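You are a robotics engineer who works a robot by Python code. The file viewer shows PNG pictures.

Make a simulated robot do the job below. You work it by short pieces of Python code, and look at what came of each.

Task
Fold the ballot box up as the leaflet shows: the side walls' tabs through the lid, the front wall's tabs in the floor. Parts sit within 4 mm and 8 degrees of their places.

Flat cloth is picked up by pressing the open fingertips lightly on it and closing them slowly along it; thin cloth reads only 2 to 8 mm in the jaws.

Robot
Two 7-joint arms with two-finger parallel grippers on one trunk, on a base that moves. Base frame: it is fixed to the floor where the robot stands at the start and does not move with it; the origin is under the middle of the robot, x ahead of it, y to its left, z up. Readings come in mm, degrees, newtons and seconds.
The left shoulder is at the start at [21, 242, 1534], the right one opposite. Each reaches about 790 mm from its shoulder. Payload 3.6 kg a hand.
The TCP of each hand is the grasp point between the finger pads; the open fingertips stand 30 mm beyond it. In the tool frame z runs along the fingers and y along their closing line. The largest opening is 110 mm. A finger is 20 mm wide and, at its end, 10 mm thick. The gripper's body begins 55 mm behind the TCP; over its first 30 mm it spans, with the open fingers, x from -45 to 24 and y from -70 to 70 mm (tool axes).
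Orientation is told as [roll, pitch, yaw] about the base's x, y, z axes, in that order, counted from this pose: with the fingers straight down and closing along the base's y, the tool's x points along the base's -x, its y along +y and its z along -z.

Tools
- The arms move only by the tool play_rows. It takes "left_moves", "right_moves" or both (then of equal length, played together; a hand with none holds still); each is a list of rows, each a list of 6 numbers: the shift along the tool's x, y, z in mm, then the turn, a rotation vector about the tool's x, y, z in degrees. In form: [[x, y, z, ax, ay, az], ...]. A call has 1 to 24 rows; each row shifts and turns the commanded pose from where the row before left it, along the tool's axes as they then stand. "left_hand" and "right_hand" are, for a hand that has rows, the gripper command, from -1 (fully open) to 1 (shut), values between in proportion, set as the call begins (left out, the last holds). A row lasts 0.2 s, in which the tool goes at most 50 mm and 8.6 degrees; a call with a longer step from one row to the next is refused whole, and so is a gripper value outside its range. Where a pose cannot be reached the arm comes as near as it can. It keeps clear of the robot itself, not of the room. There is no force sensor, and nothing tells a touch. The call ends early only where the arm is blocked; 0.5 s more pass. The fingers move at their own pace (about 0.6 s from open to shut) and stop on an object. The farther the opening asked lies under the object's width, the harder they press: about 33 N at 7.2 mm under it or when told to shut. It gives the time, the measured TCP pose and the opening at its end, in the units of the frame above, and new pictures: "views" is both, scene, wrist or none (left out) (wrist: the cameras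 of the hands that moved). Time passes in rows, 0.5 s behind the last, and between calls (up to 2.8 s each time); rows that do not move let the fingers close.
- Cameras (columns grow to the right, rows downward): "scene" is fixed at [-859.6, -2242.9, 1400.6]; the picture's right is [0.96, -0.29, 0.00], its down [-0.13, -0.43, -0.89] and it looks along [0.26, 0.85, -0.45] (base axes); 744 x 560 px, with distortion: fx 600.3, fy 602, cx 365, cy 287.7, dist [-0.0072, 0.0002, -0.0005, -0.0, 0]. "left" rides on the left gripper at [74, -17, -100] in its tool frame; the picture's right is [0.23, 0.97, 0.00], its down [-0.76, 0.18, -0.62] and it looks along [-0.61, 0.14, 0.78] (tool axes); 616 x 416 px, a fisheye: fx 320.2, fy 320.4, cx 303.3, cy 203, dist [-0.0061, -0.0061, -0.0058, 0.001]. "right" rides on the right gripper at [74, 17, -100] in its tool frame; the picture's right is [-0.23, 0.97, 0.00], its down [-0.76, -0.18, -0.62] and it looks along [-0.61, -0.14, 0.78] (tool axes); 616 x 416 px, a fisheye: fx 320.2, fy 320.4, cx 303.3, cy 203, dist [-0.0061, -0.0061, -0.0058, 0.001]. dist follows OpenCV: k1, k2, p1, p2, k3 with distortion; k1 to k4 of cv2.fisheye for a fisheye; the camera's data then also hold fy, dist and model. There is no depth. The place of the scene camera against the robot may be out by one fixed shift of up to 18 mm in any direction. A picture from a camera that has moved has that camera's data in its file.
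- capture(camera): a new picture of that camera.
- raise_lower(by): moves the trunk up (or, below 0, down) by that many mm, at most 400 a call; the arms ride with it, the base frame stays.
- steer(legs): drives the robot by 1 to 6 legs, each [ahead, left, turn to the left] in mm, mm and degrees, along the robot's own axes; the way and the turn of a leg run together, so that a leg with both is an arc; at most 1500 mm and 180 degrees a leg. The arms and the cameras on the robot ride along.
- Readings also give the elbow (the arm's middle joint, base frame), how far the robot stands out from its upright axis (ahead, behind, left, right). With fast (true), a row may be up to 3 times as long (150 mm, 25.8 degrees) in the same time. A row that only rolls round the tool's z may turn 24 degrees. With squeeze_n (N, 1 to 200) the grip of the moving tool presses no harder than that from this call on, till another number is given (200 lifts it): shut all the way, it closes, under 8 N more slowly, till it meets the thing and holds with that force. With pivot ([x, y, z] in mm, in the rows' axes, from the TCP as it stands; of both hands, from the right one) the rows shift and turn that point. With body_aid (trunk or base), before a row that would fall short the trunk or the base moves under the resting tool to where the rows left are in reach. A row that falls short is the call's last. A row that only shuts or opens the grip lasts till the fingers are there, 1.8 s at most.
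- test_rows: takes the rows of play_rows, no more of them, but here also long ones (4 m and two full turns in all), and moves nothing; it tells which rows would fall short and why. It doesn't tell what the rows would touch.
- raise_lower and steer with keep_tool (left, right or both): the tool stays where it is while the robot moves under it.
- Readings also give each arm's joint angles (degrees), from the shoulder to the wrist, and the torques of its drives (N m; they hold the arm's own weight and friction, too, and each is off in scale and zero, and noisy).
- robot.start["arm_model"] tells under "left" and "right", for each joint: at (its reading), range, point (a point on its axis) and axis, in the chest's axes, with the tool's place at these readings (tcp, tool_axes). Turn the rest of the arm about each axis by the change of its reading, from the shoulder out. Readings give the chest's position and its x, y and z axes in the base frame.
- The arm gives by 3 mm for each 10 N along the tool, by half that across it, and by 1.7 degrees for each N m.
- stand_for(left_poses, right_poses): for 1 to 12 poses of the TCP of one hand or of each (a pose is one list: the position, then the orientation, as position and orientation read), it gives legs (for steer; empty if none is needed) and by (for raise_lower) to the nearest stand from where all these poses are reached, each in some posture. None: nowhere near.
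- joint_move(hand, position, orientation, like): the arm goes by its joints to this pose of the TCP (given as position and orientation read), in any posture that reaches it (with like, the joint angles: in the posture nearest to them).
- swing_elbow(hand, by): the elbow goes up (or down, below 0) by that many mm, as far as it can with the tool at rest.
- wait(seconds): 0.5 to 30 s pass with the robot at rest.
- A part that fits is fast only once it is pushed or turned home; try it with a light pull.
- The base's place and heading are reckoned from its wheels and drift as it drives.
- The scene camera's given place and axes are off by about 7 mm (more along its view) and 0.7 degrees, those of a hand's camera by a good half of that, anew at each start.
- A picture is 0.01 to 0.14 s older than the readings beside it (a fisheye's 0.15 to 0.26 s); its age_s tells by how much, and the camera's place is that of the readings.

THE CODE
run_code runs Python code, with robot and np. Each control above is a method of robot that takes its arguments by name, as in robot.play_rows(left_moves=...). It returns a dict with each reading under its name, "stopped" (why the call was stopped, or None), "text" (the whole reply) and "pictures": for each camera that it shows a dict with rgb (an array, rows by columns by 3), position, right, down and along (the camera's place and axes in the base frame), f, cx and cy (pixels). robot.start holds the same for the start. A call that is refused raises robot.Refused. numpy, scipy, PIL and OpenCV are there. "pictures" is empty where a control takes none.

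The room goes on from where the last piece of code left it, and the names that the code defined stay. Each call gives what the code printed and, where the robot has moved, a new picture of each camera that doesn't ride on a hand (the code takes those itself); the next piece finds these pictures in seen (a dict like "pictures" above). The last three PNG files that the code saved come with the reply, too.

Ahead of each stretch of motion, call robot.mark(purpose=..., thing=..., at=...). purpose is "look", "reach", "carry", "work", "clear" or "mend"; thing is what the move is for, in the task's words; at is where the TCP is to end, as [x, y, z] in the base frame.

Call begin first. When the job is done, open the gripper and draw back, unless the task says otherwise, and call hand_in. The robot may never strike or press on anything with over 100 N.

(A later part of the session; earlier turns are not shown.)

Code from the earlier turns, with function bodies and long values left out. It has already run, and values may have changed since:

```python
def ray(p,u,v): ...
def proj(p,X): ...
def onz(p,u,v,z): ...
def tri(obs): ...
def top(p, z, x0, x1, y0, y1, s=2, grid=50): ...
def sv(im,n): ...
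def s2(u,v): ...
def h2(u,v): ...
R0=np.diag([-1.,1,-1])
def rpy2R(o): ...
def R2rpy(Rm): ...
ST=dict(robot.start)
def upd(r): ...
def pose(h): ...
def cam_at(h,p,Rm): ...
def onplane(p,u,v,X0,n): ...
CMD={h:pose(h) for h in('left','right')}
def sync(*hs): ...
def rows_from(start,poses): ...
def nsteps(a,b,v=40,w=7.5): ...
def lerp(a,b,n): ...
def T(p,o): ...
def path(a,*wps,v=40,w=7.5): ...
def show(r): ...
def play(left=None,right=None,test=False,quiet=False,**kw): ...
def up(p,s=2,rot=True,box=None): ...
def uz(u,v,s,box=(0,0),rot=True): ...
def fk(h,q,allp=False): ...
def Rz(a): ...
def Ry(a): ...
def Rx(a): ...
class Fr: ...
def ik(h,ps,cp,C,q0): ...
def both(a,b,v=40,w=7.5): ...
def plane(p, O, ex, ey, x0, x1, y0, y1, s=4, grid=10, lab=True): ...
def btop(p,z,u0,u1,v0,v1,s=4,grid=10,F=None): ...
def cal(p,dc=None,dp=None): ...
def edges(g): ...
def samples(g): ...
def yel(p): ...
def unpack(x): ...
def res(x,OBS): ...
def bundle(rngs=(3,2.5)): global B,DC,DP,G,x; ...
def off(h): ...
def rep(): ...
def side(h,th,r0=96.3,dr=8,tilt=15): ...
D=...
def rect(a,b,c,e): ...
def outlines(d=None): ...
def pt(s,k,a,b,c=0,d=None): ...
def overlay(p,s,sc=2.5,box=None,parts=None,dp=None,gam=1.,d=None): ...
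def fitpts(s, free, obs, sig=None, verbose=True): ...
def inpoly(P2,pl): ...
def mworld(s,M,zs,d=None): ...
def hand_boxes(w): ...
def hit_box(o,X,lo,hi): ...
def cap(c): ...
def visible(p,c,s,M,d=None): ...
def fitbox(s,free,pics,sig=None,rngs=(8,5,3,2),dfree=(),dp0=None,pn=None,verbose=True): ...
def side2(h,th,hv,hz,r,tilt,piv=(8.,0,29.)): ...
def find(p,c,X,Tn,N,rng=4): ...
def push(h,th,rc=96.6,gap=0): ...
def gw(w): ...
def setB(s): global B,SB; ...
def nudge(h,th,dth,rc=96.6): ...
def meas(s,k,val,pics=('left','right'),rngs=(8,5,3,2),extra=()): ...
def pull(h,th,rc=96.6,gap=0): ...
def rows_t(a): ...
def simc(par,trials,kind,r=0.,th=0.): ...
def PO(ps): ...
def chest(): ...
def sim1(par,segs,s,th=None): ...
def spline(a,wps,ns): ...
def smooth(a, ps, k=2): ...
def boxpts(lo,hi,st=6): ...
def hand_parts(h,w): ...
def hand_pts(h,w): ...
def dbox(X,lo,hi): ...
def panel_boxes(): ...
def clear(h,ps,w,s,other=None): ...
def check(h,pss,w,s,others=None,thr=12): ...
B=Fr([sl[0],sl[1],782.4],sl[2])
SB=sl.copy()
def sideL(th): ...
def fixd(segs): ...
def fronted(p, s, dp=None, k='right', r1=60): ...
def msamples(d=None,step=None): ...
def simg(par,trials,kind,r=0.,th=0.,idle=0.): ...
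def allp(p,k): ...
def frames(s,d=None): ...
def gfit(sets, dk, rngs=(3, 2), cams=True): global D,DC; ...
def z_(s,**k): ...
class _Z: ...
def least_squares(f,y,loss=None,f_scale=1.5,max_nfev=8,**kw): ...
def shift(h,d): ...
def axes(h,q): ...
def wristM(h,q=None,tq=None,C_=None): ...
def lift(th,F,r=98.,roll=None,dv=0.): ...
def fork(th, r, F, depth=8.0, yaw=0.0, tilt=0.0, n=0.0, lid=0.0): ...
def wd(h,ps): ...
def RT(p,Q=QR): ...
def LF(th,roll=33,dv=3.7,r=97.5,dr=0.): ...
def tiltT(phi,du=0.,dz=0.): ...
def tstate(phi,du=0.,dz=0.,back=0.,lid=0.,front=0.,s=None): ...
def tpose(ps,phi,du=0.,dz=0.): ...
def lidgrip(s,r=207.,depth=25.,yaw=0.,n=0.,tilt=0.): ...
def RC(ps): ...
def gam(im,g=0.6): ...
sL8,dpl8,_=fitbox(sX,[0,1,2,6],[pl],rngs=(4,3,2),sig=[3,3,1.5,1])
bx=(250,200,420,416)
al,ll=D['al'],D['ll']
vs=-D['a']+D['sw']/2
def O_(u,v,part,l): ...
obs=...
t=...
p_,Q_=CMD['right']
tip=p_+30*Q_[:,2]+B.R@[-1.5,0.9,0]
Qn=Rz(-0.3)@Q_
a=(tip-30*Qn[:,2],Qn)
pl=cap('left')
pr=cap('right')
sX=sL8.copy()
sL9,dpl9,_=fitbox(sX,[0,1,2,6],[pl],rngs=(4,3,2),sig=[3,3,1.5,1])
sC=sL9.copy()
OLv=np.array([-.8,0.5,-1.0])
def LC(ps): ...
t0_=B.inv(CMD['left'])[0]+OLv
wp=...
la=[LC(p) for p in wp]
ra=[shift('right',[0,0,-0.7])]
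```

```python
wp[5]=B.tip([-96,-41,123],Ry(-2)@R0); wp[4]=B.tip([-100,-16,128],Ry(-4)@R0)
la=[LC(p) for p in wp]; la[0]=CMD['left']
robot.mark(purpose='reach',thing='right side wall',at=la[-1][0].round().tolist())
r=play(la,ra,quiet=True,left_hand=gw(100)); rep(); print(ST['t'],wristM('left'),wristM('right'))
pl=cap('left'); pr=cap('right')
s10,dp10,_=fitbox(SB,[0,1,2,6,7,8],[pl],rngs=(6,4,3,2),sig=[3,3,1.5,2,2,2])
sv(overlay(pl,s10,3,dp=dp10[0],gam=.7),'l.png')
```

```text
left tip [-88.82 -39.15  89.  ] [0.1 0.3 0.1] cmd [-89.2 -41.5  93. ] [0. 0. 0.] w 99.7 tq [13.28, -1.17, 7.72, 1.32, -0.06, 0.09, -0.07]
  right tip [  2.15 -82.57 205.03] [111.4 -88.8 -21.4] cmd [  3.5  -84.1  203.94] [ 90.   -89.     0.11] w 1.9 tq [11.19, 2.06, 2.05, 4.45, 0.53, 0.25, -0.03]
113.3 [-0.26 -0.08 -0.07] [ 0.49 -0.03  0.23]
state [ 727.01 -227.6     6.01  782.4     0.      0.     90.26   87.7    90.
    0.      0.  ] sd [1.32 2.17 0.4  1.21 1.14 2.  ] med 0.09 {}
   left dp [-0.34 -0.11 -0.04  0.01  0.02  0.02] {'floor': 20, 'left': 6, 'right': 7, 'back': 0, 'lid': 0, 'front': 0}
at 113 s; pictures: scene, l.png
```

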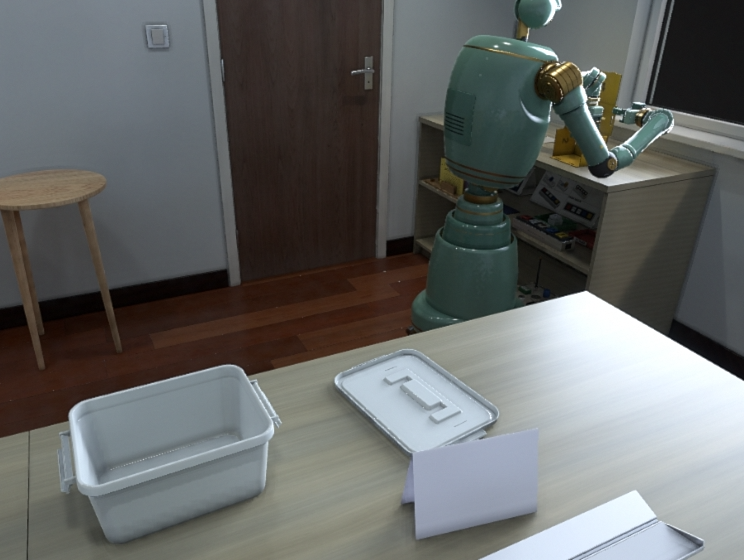

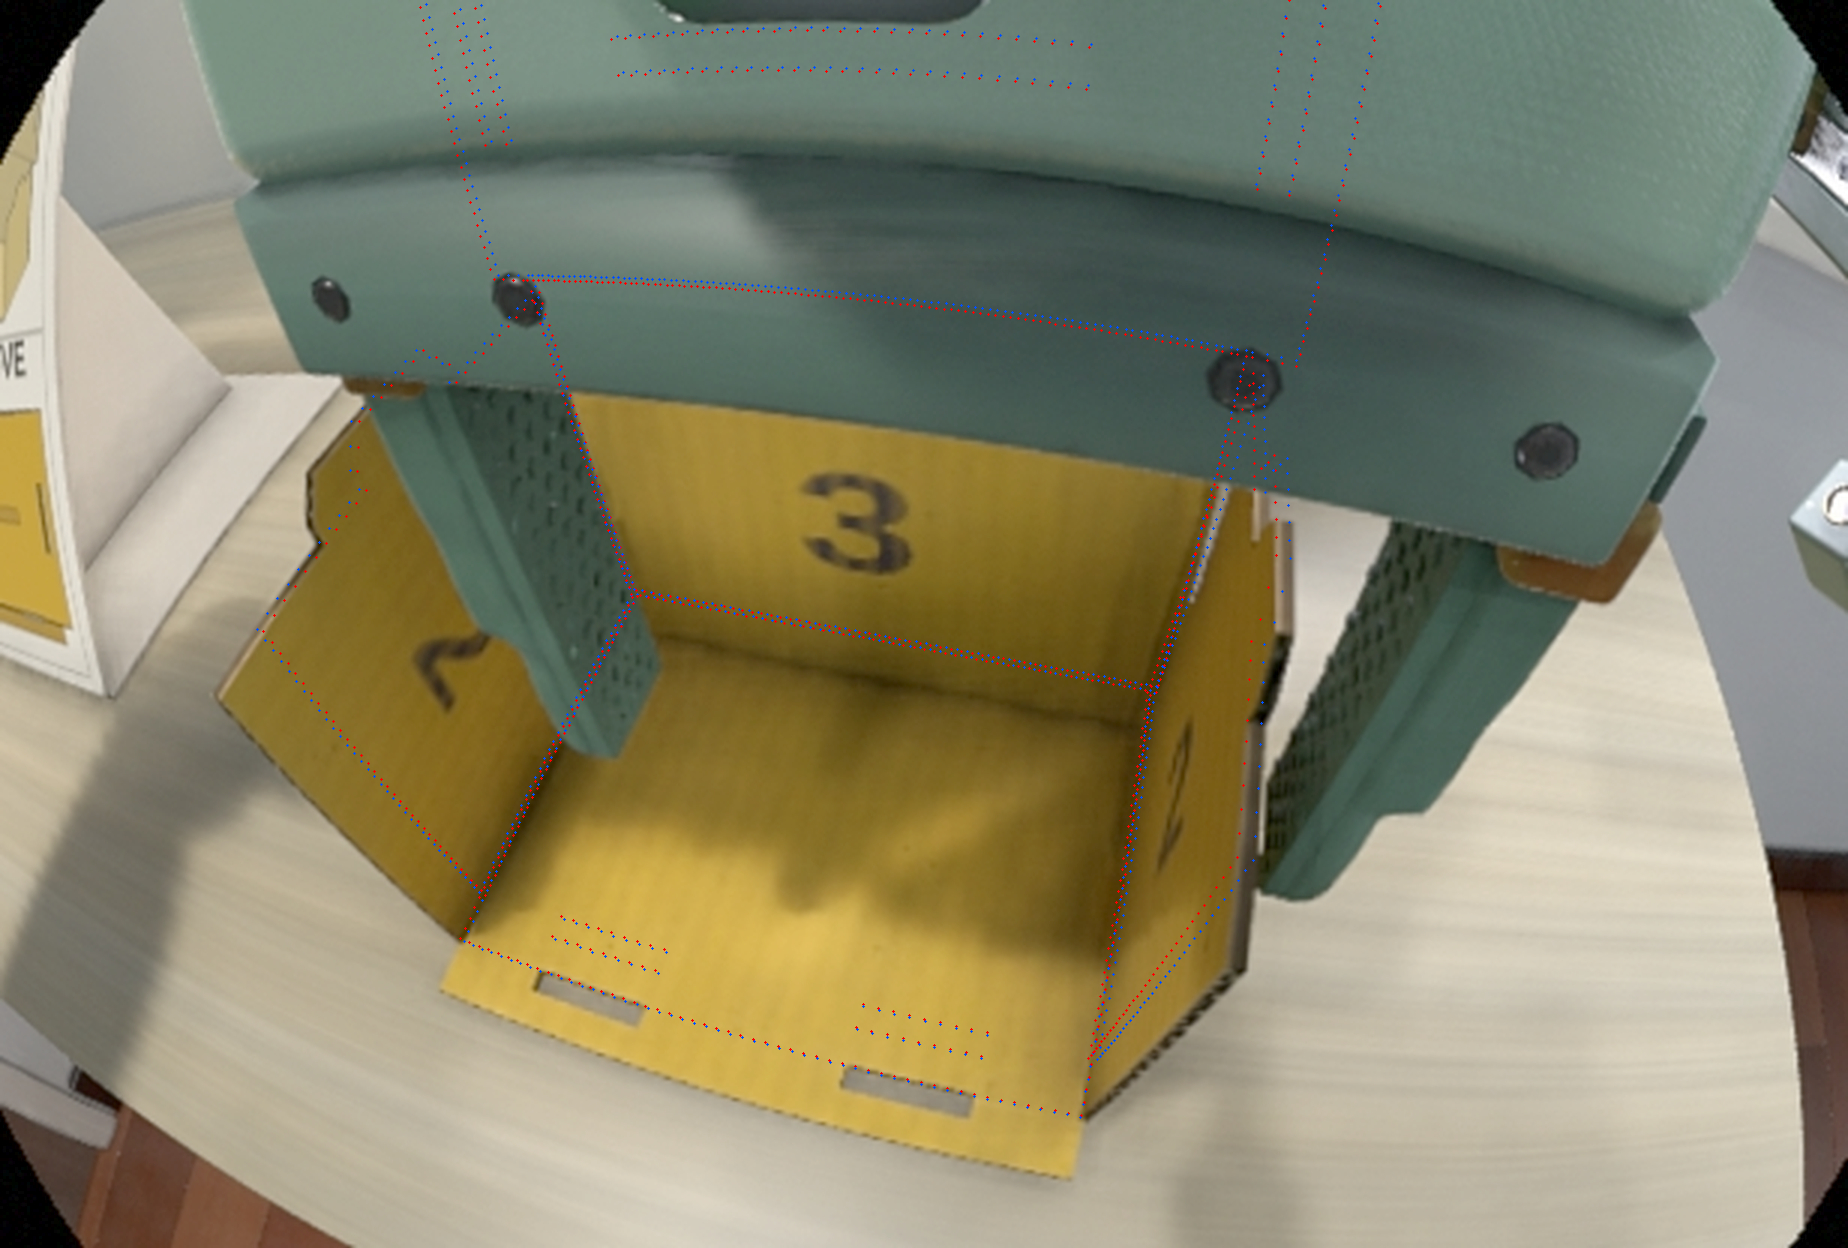

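```python
sX=SB.copy(); sX[:2]=B.w([-11,0.5,0])[:2]; sX[8]=84; sX[9]=5
s10,dp10,_=fitbox(sX,[0,1,2,6,7],[pl],rngs=(8,6,4,3,2),sig=[5,3,1.5,2,2]); print(B.l(s10[[0,1,3]]))
s10b,dp10b,_=fitbox(s10,[0,1,2,4,5,6,7],[pl],rngs=(3,2),sig=[5,3,1.5,1,1,2,2])
sv(overlay(pl,s10,3,dp=dp10[0],gam=.7),'l.png'); sv(gam(up(pr,3),.55),'r.png')
```

```text
state [ 712.78 -229.36    5.96  782.4     0.      0.     89.49   87.81   84.
    5.      0.  ] sd [1.22 1.22 0.39 0.25 0.15] med 0.33 {}
   left dp [ 0.02  0.06  0.58  0.09 -0.06  0.02] {'floor': 93, 'left': 46, 'right': 56, 'back': 1, 'lid': 0, 'front': 0}
[-11.37   0.15   0.  ]
state [ 712.77 -229.51    5.93  782.4    -0.09    0.     89.5    87.76   84.
    5.      0.  ] sd [1.32 1.29 0.39 0.35 0.28 0.27 0.18] med 0.28 {}
   left dp [ 0.    0.02  0.59  0.05 -0.06  0.01] {'floor': 93, 'left': 46, 'right': 55, 'back': 1, 'lid': 0, 'front': 0}
at 113 s; pictures: l.png, r.png
```

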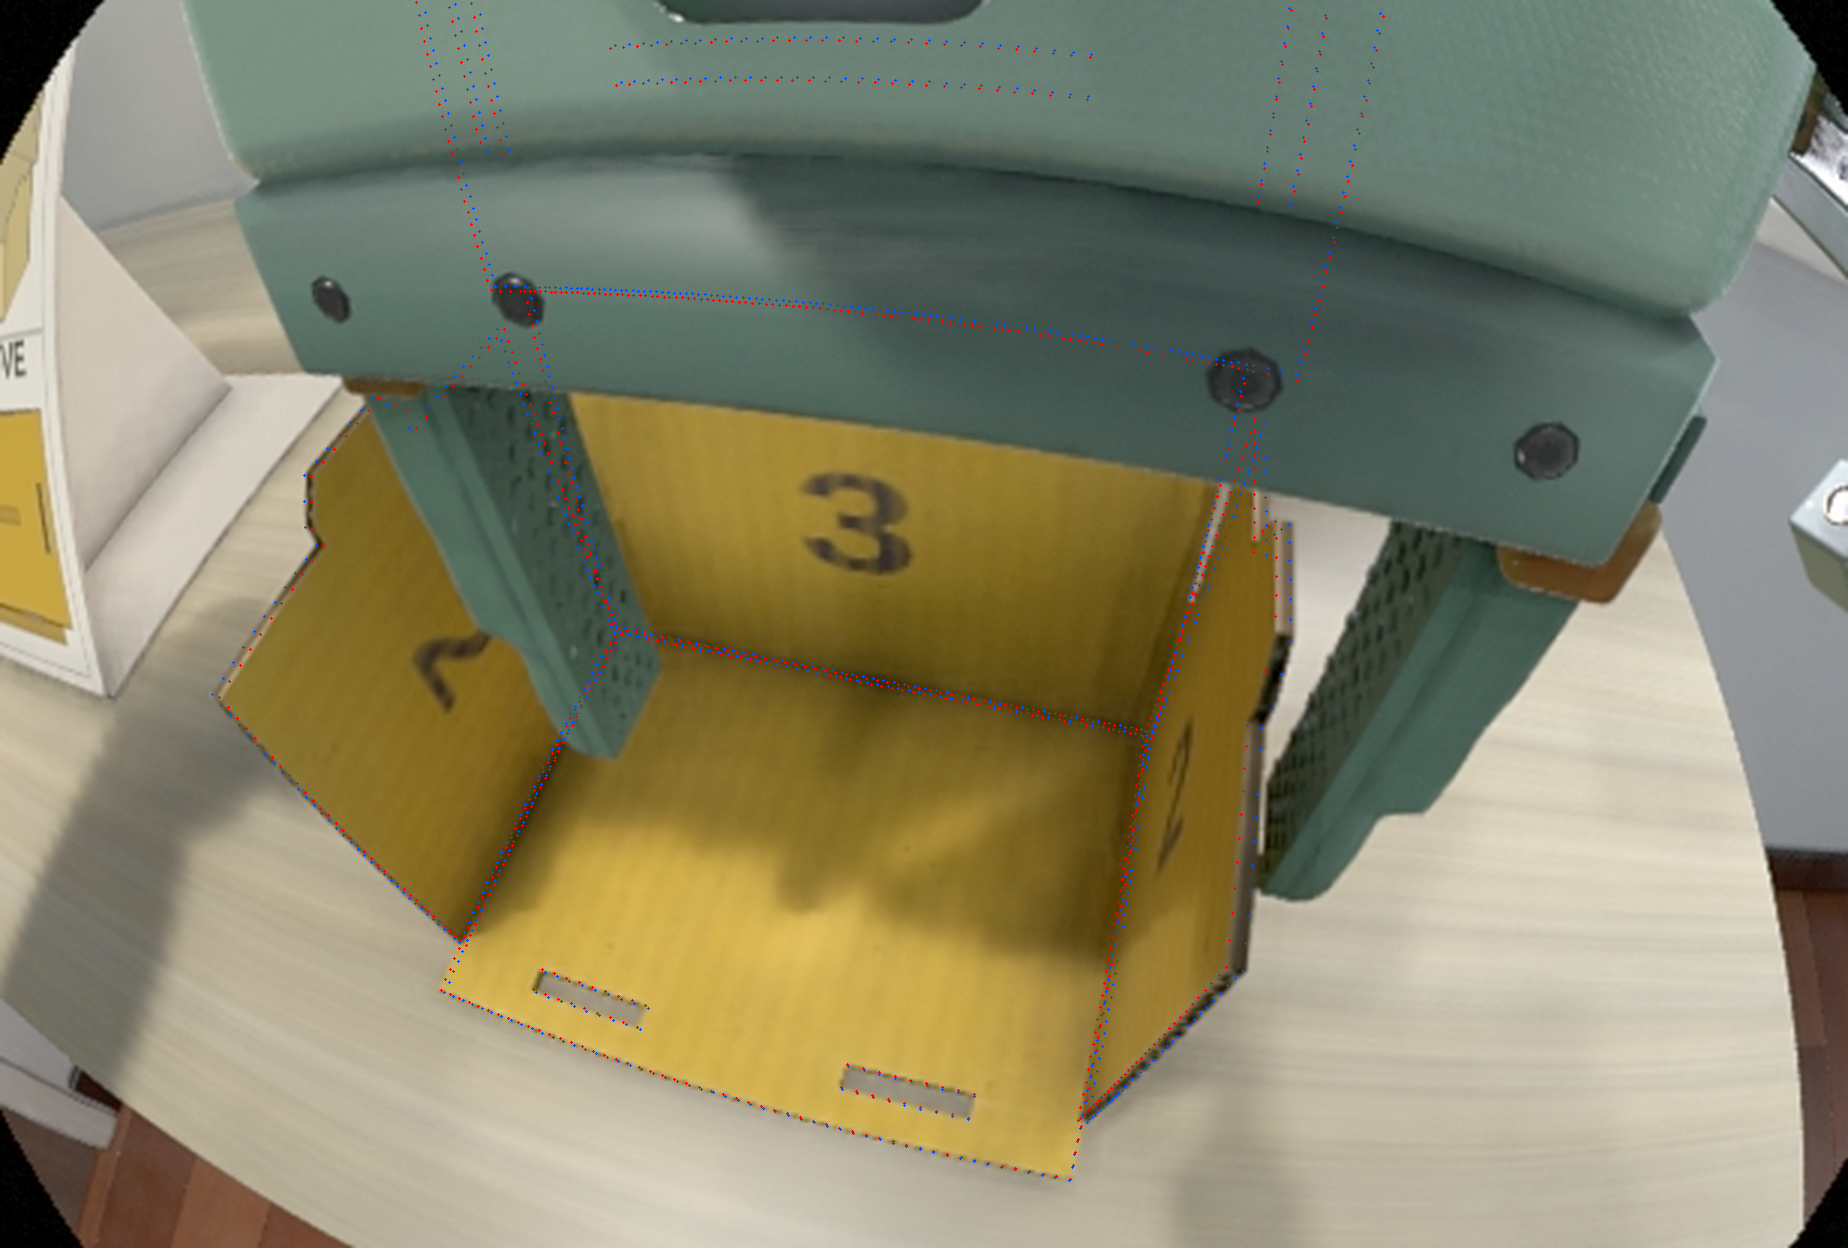

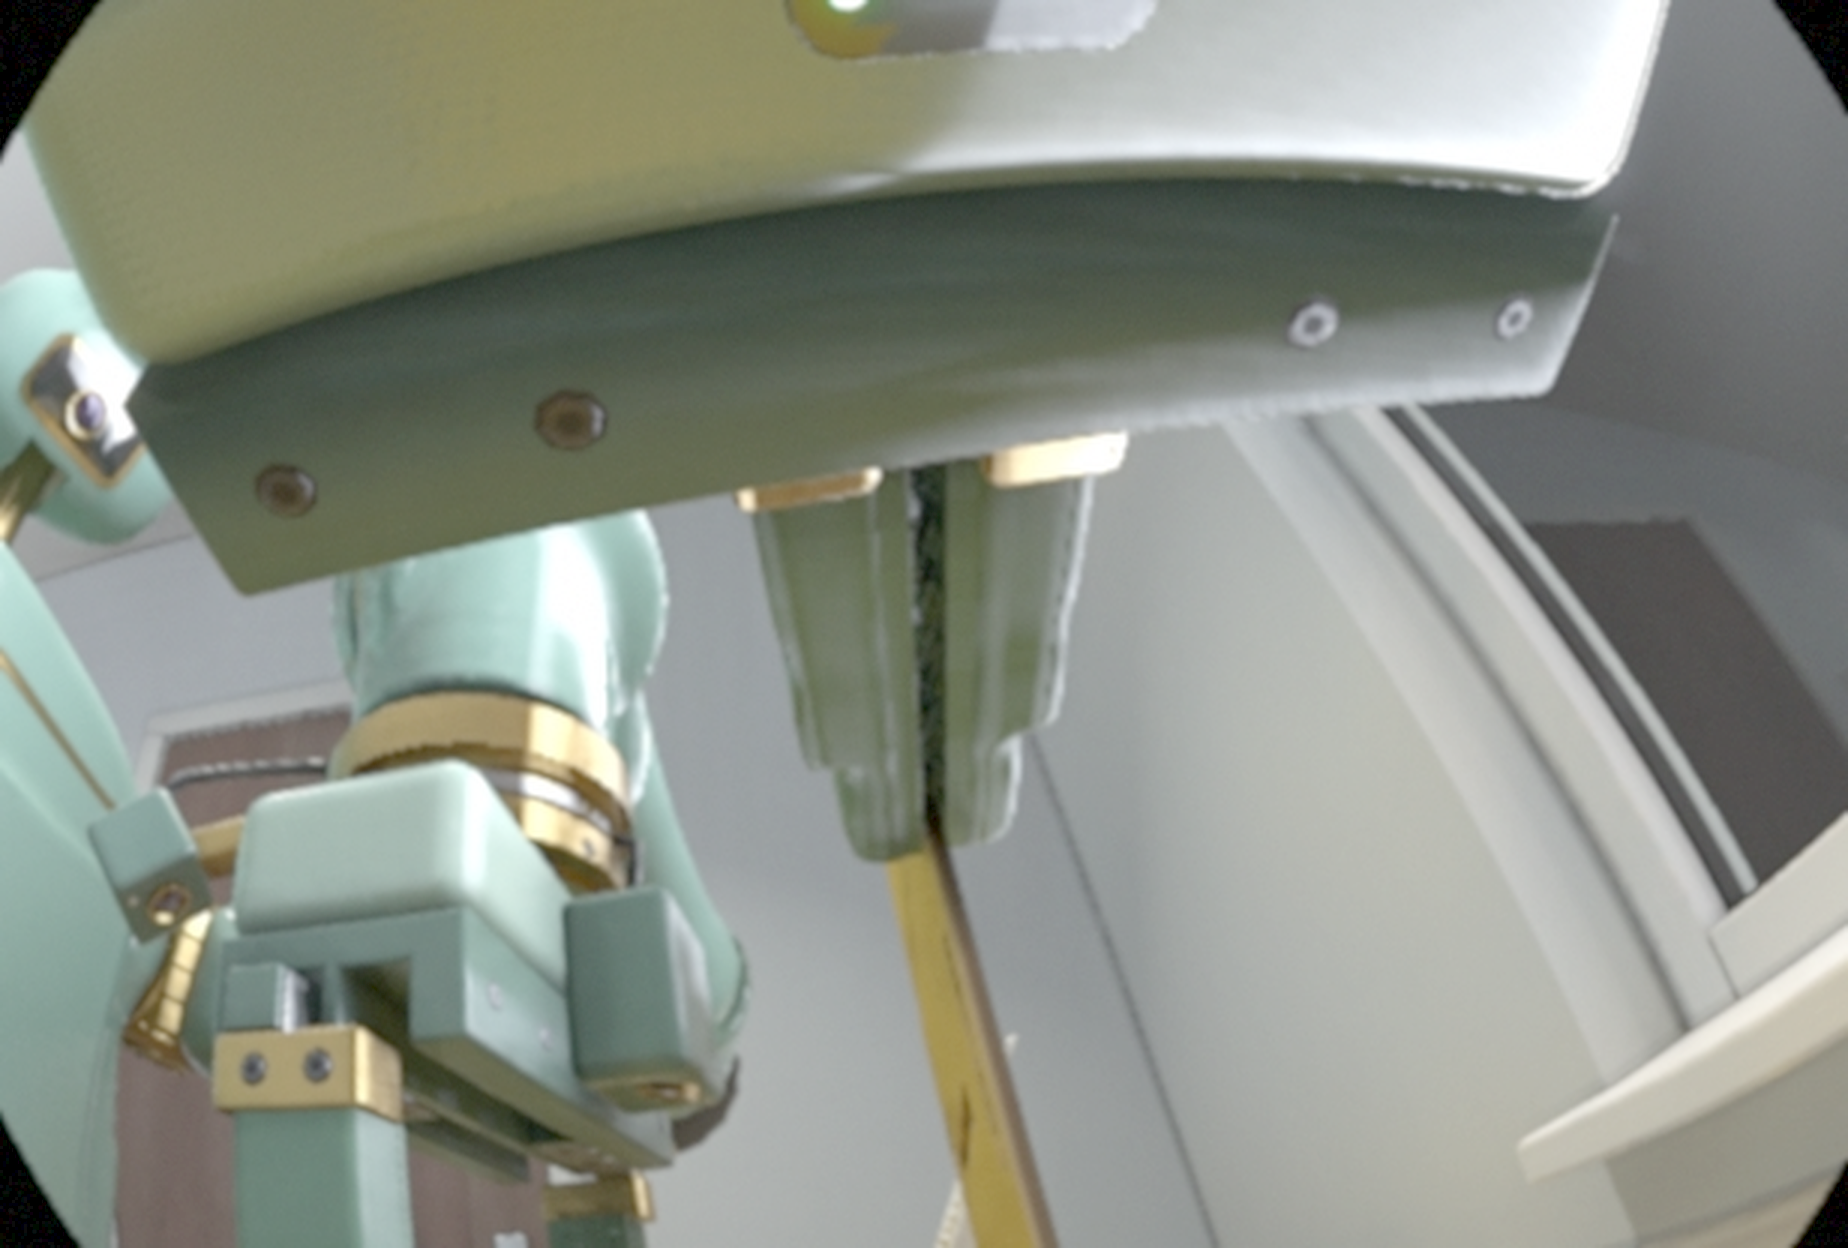

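```python
s10[9]=5; setB(s10)
la=[shift('left',[0,d,0]) for d in(4.5,7.2,8.2)]
robot.mark(purpose='work',thing='right side wall',at=la[-1][0].round().tolist())
r=play(la,None,quiet=True); rep(); print(ST['t'])
pl=cap('left'); sX=s10.copy(); sX[7]=90
s11,dp11,_=fitbox(sX,[0,1,2,6,7],[pl],rngs=(6,4,3,2),sig=[3,3,1.5,2,2]); s11b,_,_=fitbox(s11,[0,1,2,4,5,6,7],[pl],rngs=(3,2),sig=[5,3,1.5,1,1,2,2])
sv(overlay(pl,s11,3,dp=dp11[0],gam=.7),'l.png')
```

```text
left tip [-78.08 -32.11  89.8 ] [0.   0.1  0.04] cmd [-77.72 -33.64  93.  ] [0.   0.   0.14] w 99.7 tq [14.14, -1.13, 7.35, 0.99, 0.04, 0.09, -0.06]
  right tip [ 13.63 -82.68 205.03] [111.3  -88.8  -20.96] cmd [ 15.08 -84.21 203.94] [ 90.   -89.     0.25] w 1.9 tq [11.33, 2.27, 1.88, 4.68, 0.54, 0.29, 0.04]
114.3
state [ 711.56 -229.34    6.02  782.4     0.      0.     89.73   89.39   84.
    5.      0.  ] sd [1.16 1.22 0.39 0.24 0.16] med 0.23 {}
   left dp [ 0.18 -0.    0.78 -0.07 -0.18 -0.02] {'floor': 93, 'left': 45, 'right': 50, 'back': 0, 'lid': 0, 'front': 0}
state [ 711.22 -229.14    6.05  782.4     0.19    0.08   89.67   89.46   84.
    5.      0.  ] sd [1.32 1.29 0.39 0.35 0.28 0.25 0.19] med 0.19 {}
   left dp [ 0.02 -0.03  0.89  0.02 -0.09 -0.01] {'floor': 93, 'left': 45, 'right': 50, 'back': 0, 'lid': 0, 'front': 0}
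at 114 s; pictures: scene, l.png
```

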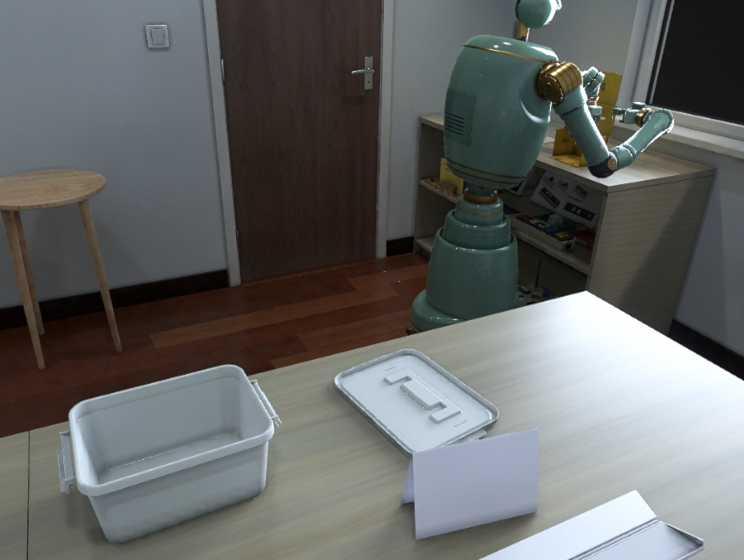

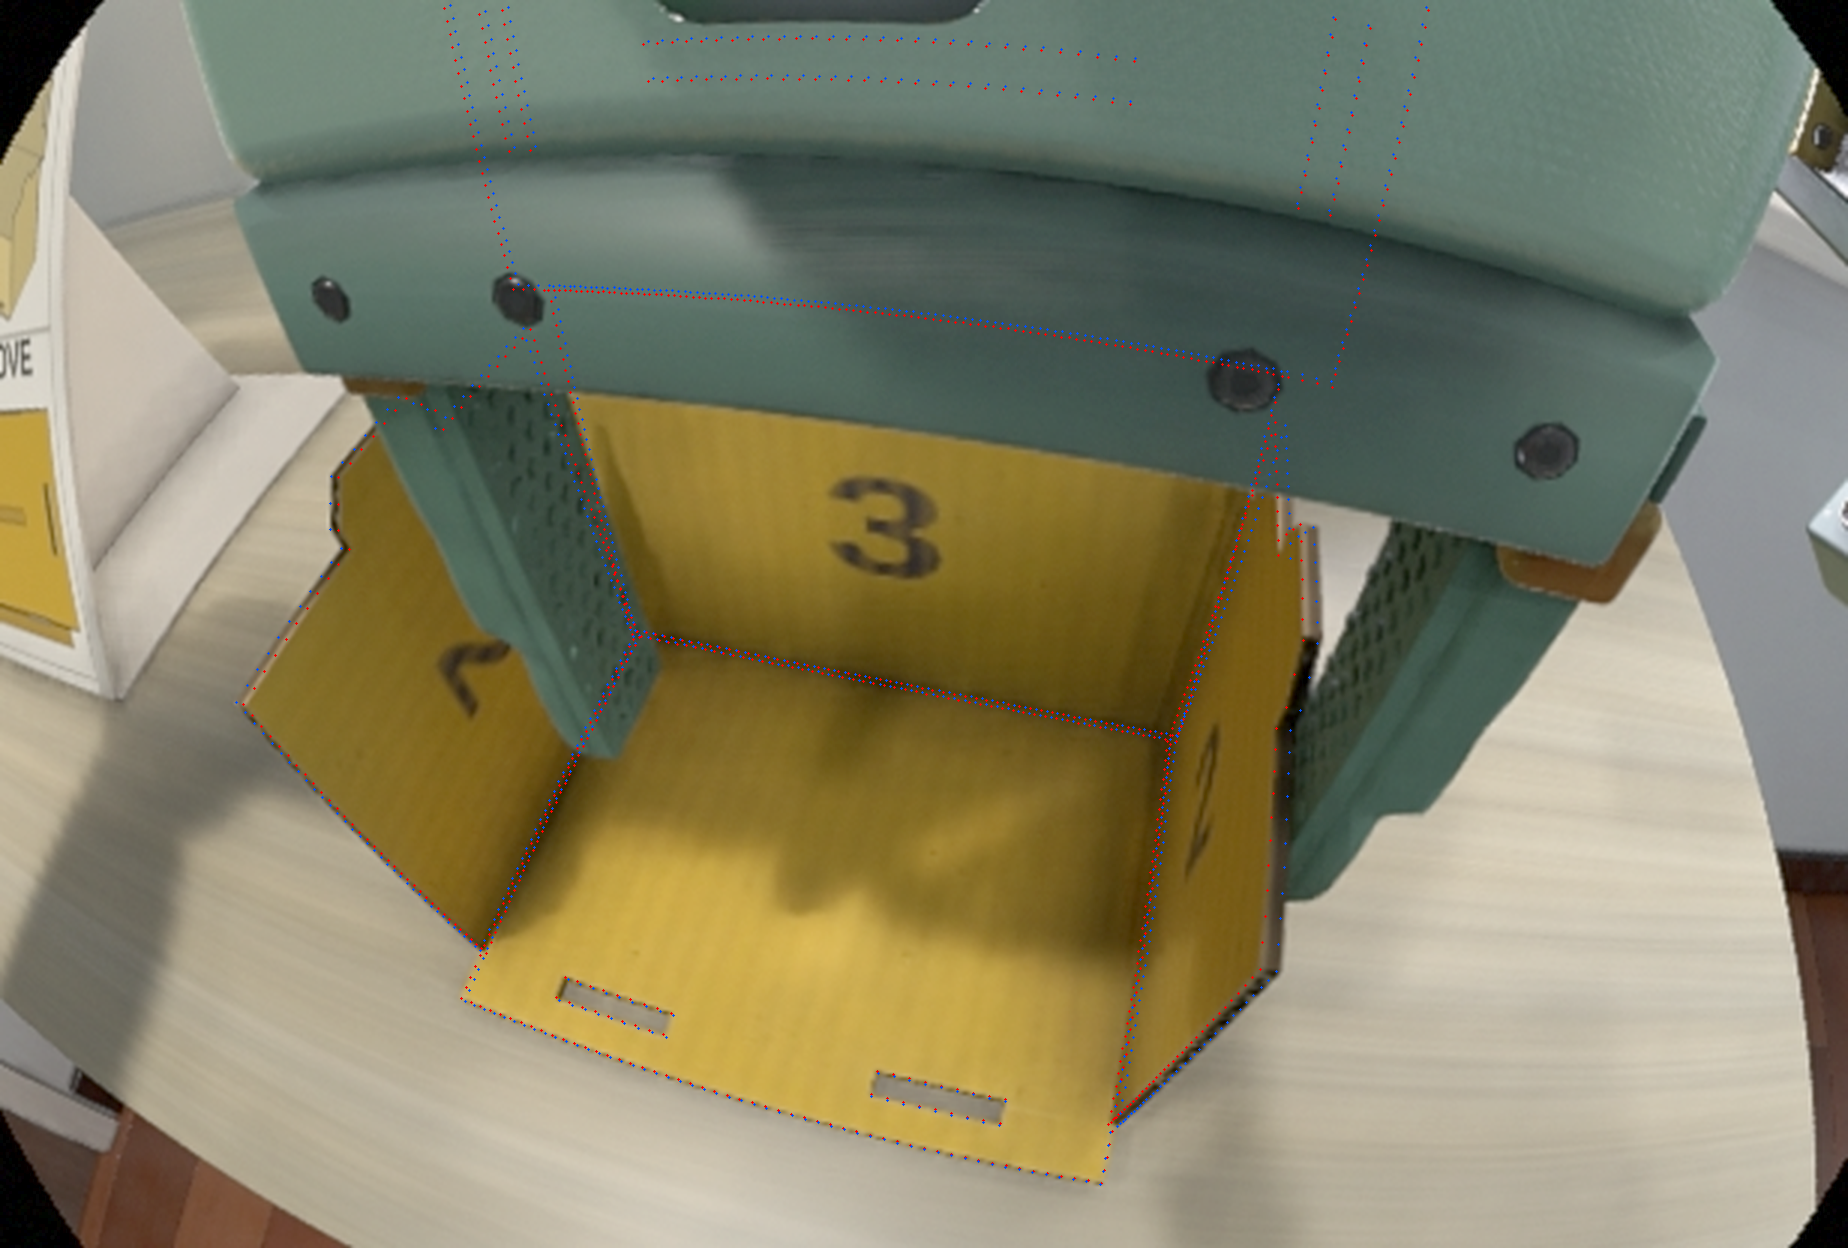

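```python
la=[shift('left',[0,d,0]) for d in(1.2,2.0)]
r=play(la,None,quiet=True); rep(); print(ST['t'])
pl=cap('left'); sX=s11.copy(); sX[7]=90.4
s12,dp12,_=fitbox(sX,[0,1,2,6,7],[pl],rngs=(6,4,3,2),sig=[3,3,1.5,2,2]); s12b,_,_=fitbox(s12,[0,1,2,4,5,6,7],[pl],rngs=(3,2),sig=[5,3,1.5,1,1,2,2])
sv(overlay(pl,s12,6,dp=dp12[0],gam=.7,box=(330,150,480,400)),'l.png')
```

```text
left tip [-78.69 -29.69  89.7 ] [0.1  0.2  0.24] cmd [-77.72 -31.64  93.  ] [0.   0.   0.14] w 99.7 tq [13.17, -1.06, 7.65, 1.44, -0.07, 0.09, -0.14]
  right tip [ 13.68 -82.68 205.02] [110.9  -88.8  -20.66] cmd [ 15.08 -84.21 203.94] [ 90.   -89.     0.25] w 1.9 tq [11.17, 2.38, 2.07, 4.57, 0.67, 0.28, -0.06]
115.0
state [ 712.04 -227.82    6.    782.4     0.      0.     89.76   89.86   84.
    5.      0.  ] sd [1.15 1.24 0.39 0.24 0.16] med 0.32 {}
   left dp [-0.08 -0.22  0.5   0.07 -0.11 -0.02] {'floor': 93, 'left': 44, 'right': 50, 'back': 0, 'lid': 0, 'front': 0}
state [ 712.01 -227.66    6.02  782.4    -0.03    0.05   89.76   89.86   84.
    5.      0.  ] sd [1.32 1.29 0.39 0.36 0.28 0.26 0.19] med 0.23 {}
   left dp [ 0.   -0.02  0.6   0.03 -0.07 -0.01] {'floor': 93, 'left': 44, 'right': 49, 'back': 0, 'lid': 0, 'front': 0}
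at 115 s; pictures: scene, l.png
```

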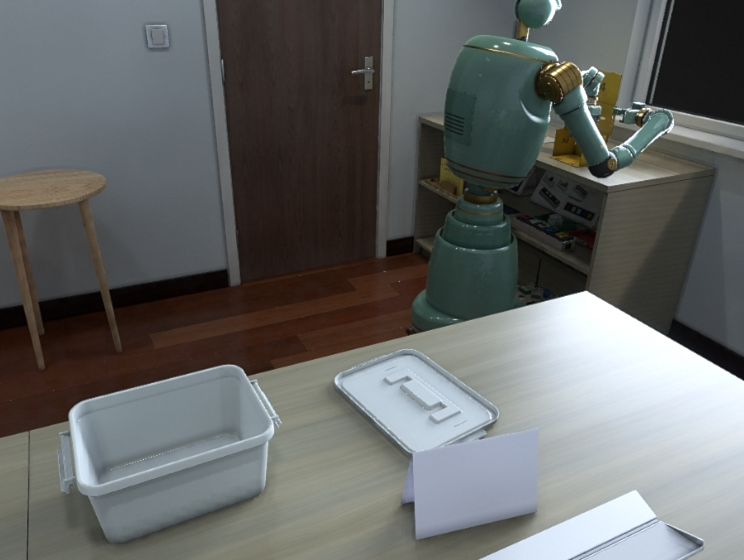

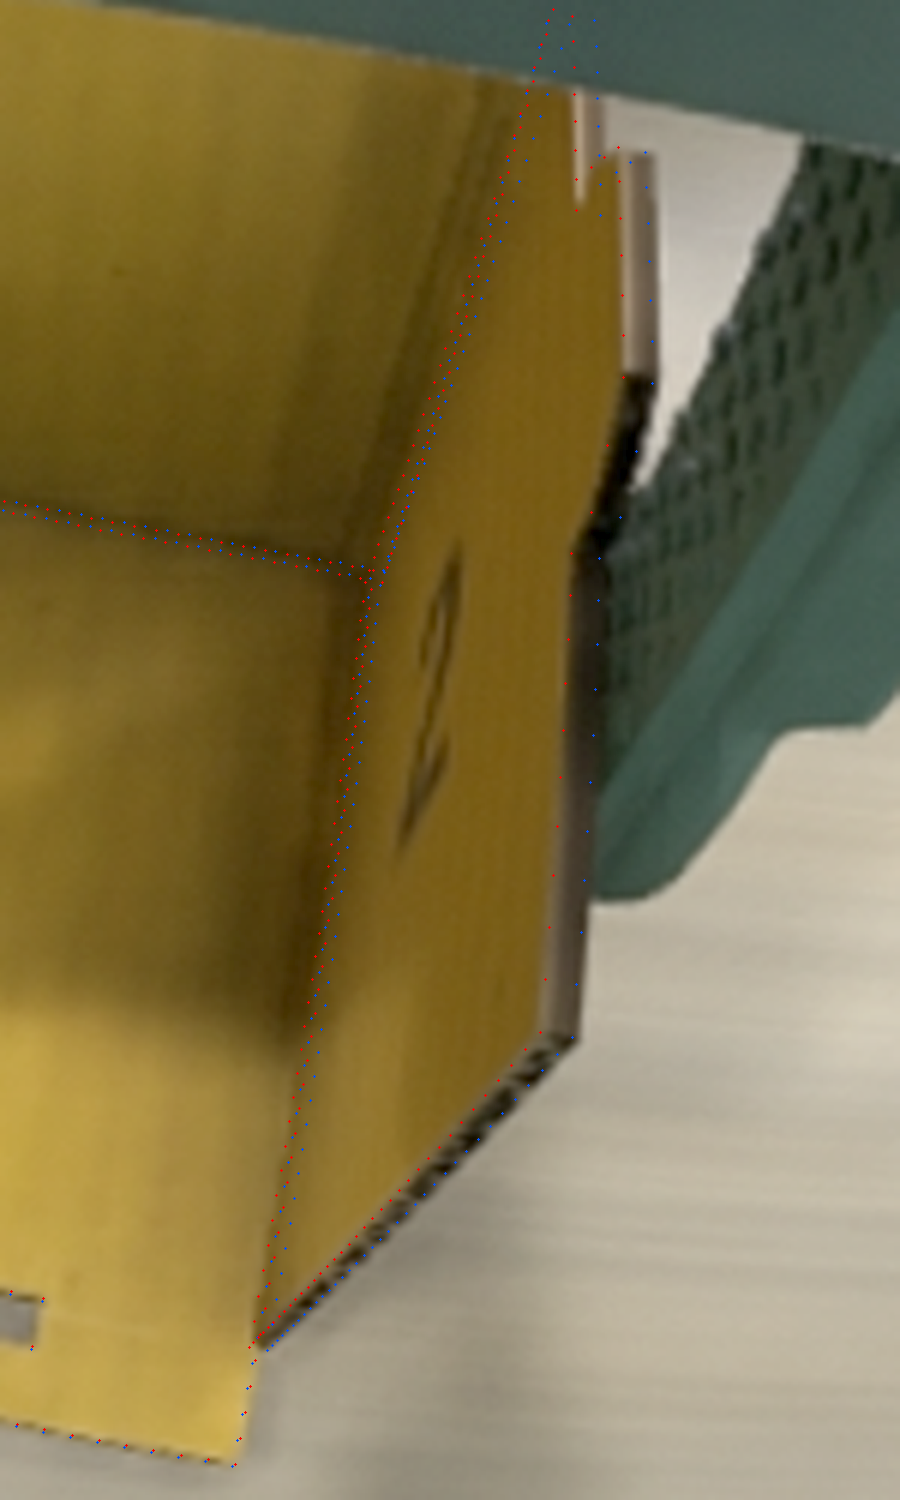

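```python
r=play([shift('left',[0,1.1,0])],None,quiet=True); rep(); print(ST['t'])
pl=cap('left'); sX=s12.copy(); sX[7]=90.4
s13,dp13,_=fitbox(sX,[0,1,2,6,7],[pl],rngs=(6,4,3,2),sig=[3,3,1.5,2,2]); s13b,_,_=fitbox(s13,[0,1,2,4,5,6,7],[pl],rngs=(3,2),sig=[5,3,1.5,1,1,2,2])
```

```text
left tip [-78.22 -29.94  90.7 ] [0.1  0.2  0.24] cmd [-77.72 -30.54  93.  ] [0.   0.   0.14] w 99.7 tq [13.92, -1.13, 7.72, 1.15, 0.04, 0.04, -0.11]
  right tip [ 13.64 -82.58 205.12] [110.9  -88.8  -20.56] cmd [ 15.08 -84.21 203.94] [ 90.   -89.     0.25] w 1.9 tq [10.95, 2.39, 2.21, 4.31, 0.76, 0.29, -0.05]
115.4
state [ 713.03 -227.89    5.95  782.4     0.      0.     89.62   90.27   84.
    5.      0.  ] sd [1.15 1.23 0.39 0.24 0.16] med 0.2 {}
   left dp [-0.15  0.01 -0.77  0.04 -0.16  0.02] {'floor': 93, 'left': 44, 'right': 50, 'back': 0, 'lid': 0, 'front': 0}
state [ 712.79 -228.03    5.93  782.4    -0.05    0.21   89.63   90.26   84.
    5.      0.  ] sd [1.31 1.29 0.39 0.35 0.27 0.25 0.19] med 0.2 {}
   left dp [ 0.01  0.02 -0.48 -0.02  0.03  0.  ] {'floor': 93, 'left': 44, 'right': 50, 'back': 0, 'lid': 0, 'front': 0}
at 115 s; pictures: scene
```

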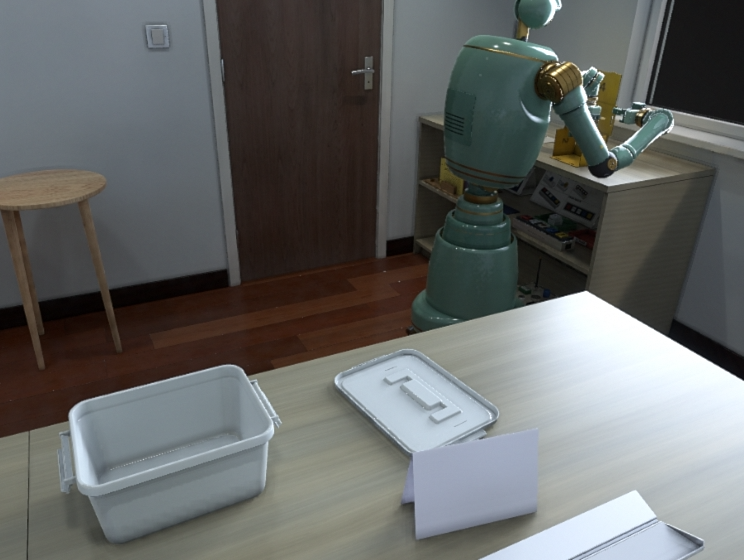

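```python
sC=s13.copy(); sC[:3]=712.4,-228.4,5.98; sC[8:11]=84,5,0; setB(sC)
OLv=np.array([-.6,1.0,-2.0]); t0_=B.inv(CMD['left'])[0]+OLv; print(t0_)
wp=[B.tip(t0_+[0,-1,5],R0),B.tip([-81,-32,122],Ry(-2)@R0),B.tip([-84,-31,162],Ry(-7)@R0),B.tip([-83,-26,203],Ry(-12)@R0),B.tip([-77,-21,238],Ry(-15)@R0)]
check('left',spline(B.tip(t0_,R0),wp,[3]*5),110,SB,('right',[pose('right')],2),thr=9)
QP=Ry(-15)@R0
def fpush(s,psi,rc=92.,v=-15.,Q=QP,gap=0.,cx=10):
    s=s.copy(); s[10]=psi; o,Rw=frames(s)['front']; c=o+Rw@[rc,v,-1.05-gap]; Qw=B.R@Q
    return (c-Qw@[cx,0,30],Qw)
wp2=[B.tip([-62,-17,280],QP),B.tip([-38,-15,321],QP),B.tip([-3,-15,350],QP),B.tip([29,-15,346],QP),fpush(SB,-8,97)]
PS=[-1,10,23,37,51,64,75,83,88,88,80,68,56,46]
arc=[fpush(SB,p) for p in PS]
check('left',spline(wp[-1],wp2,[3]*5),0,SB,('right',[pose('right')],2),thr=12)
check('left',arc,0,np.array([np.r_[SB[:10],max(p,55 if i>9 else 0)] for i,p in enumerate(PS)]),('right',[pose('right')],2),thr=12)
play([LC(p) for p in wp+wp2+arc],None,test=True)
```

```text
[-78.06 -30.51  91.  ]
left 0 [-78. -31.  93.] {'right': (5.5, 'f-')}
left 1 [-78. -31.  94.] {'right': (5.8, 'f-')}
left 2 [-78. -32.  96.] {'right': (6.2, 'f-')}
left 3 [-79. -32. 105.] {'right': (6.4, 'f-')}
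left 4 [-80. -32. 113.] {'right': (6.6, 'f-')}
left 5 [-81. -32. 122.] {'right': (6.8, 'f-')}
left 10 [ 18. -15. 347.] {'front': (11.9, 'f+')}
left 11 [ 29. -15. 346.] {'front': (9.7, 'f+')}
left 12 [ 33. -15. 337.] {'front': (6.1, 'f+')}
left 13 [ 36. -15. 328.] {'front': (7.4, 'f-')}
left 14 [ 40. -15. 320.] {'front': (7.6, 'F+')}
left 0 [ 28. -15. 316.] {'front': (-0.8, 'f-')}
left 1 [ 10. -15. 315.] {'front': (-0.9, 'f-')}
left 2 [-10. -15. 310.] {'front': (-0.0, 'f-')}
left 3 [-30. -15. 299.] {'front': (-0.0, 'f-')}
left 4 [-46. -15. 284.] {'front': (0.0, 'f+')}
left 5 [-58. -15. 267.] {'front': (0.0, 'f+')}
left 6 [-65. -15. 250.] {'front': (0.0, 'f+')}
left 7 [-67. -15. 238.] {'front': (0.0, 'f+')}
left 8 [-68. -15. 230.] {'front': (0.0, 'f+')}
left 9 [-68. -15. 230.] {'front': (0.0, 'f+')}
left 10 [-67. -15. 242.] {'front': (0.0, 'f+')}
left 11 [-61. -15. 261.] {'front': (0.0, 'f+')}
left 12 [-51. -15. 278.] {'front': (-0.0, 'f-')}
every row is in reach
at 115 s; pictures: scene
```

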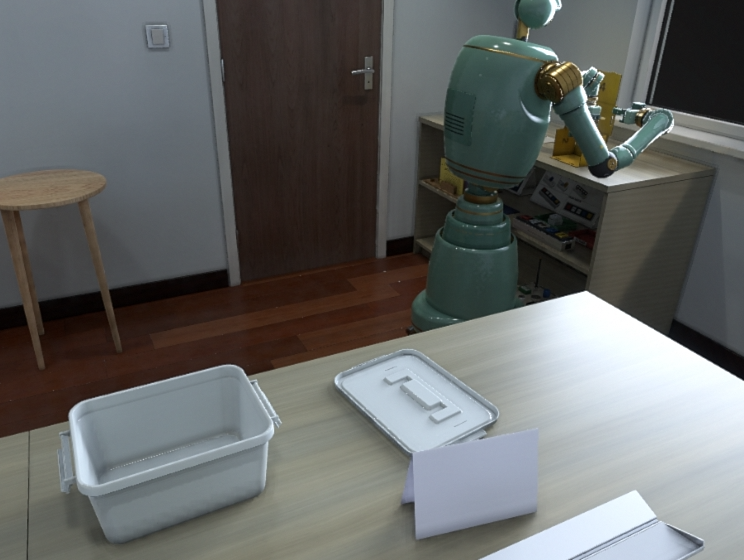

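```python
robot.mark(purpose='reach',thing='front wall',at=LC(wp2[-1])[0].round().tolist())
r=play([LC(p) for p in wp],None,quiet=True,left_hand=-1); rep(); print(ST['t'])
pl=cap('left')
s14,dp14,_=fitbox(SB,[0,1,2,6,7,8,9],[pl],rngs=(6,4,3,2),sig=[3,3,1.5,2,2,2,2])
sv(overlay(pl,s14,3,dp=dp14[0],gam=.7),'l.png'); sv(gam(up(pl,7,box=(330,110,520,330)),.7),'z.png')
```

```text
left tip [-76.19 -21.57 235.51] [  0.   -14.9    0.02] cmd [-76.4 -22.  240. ] [  0. -15.   0.] w 109.8 tq [13.12, -0.01, 7.12, -1.44, -0.19, -0.2, -0.13]
  right tip [ 13.92 -83.68 205.04] [111.   -88.7  -20.78] cmd [ 15.33 -85.21 203.94] [ 90.   -89.     0.23] w 1.9 tq [11.47, 3.06, 1.68, 4.58, 0.47, 0.29, 0.03]
116.9
state [ 712.85 -228.88    5.48  782.4     0.      0.     90.2    90.83   84.21
    4.42    0.  ] sd [1.21 1.22 0.39 0.11 0.1  0.11 0.28] med 0.26 {}
   left dp [-0.07  0.08  0.32 -0.04  0.02  0.05] {'floor': 0, 'left': 57, 'right': 25, 'back': 19, 'lid': 131, 'front': 9}
at 117 s; pictures: scene, l.png, z.png
```

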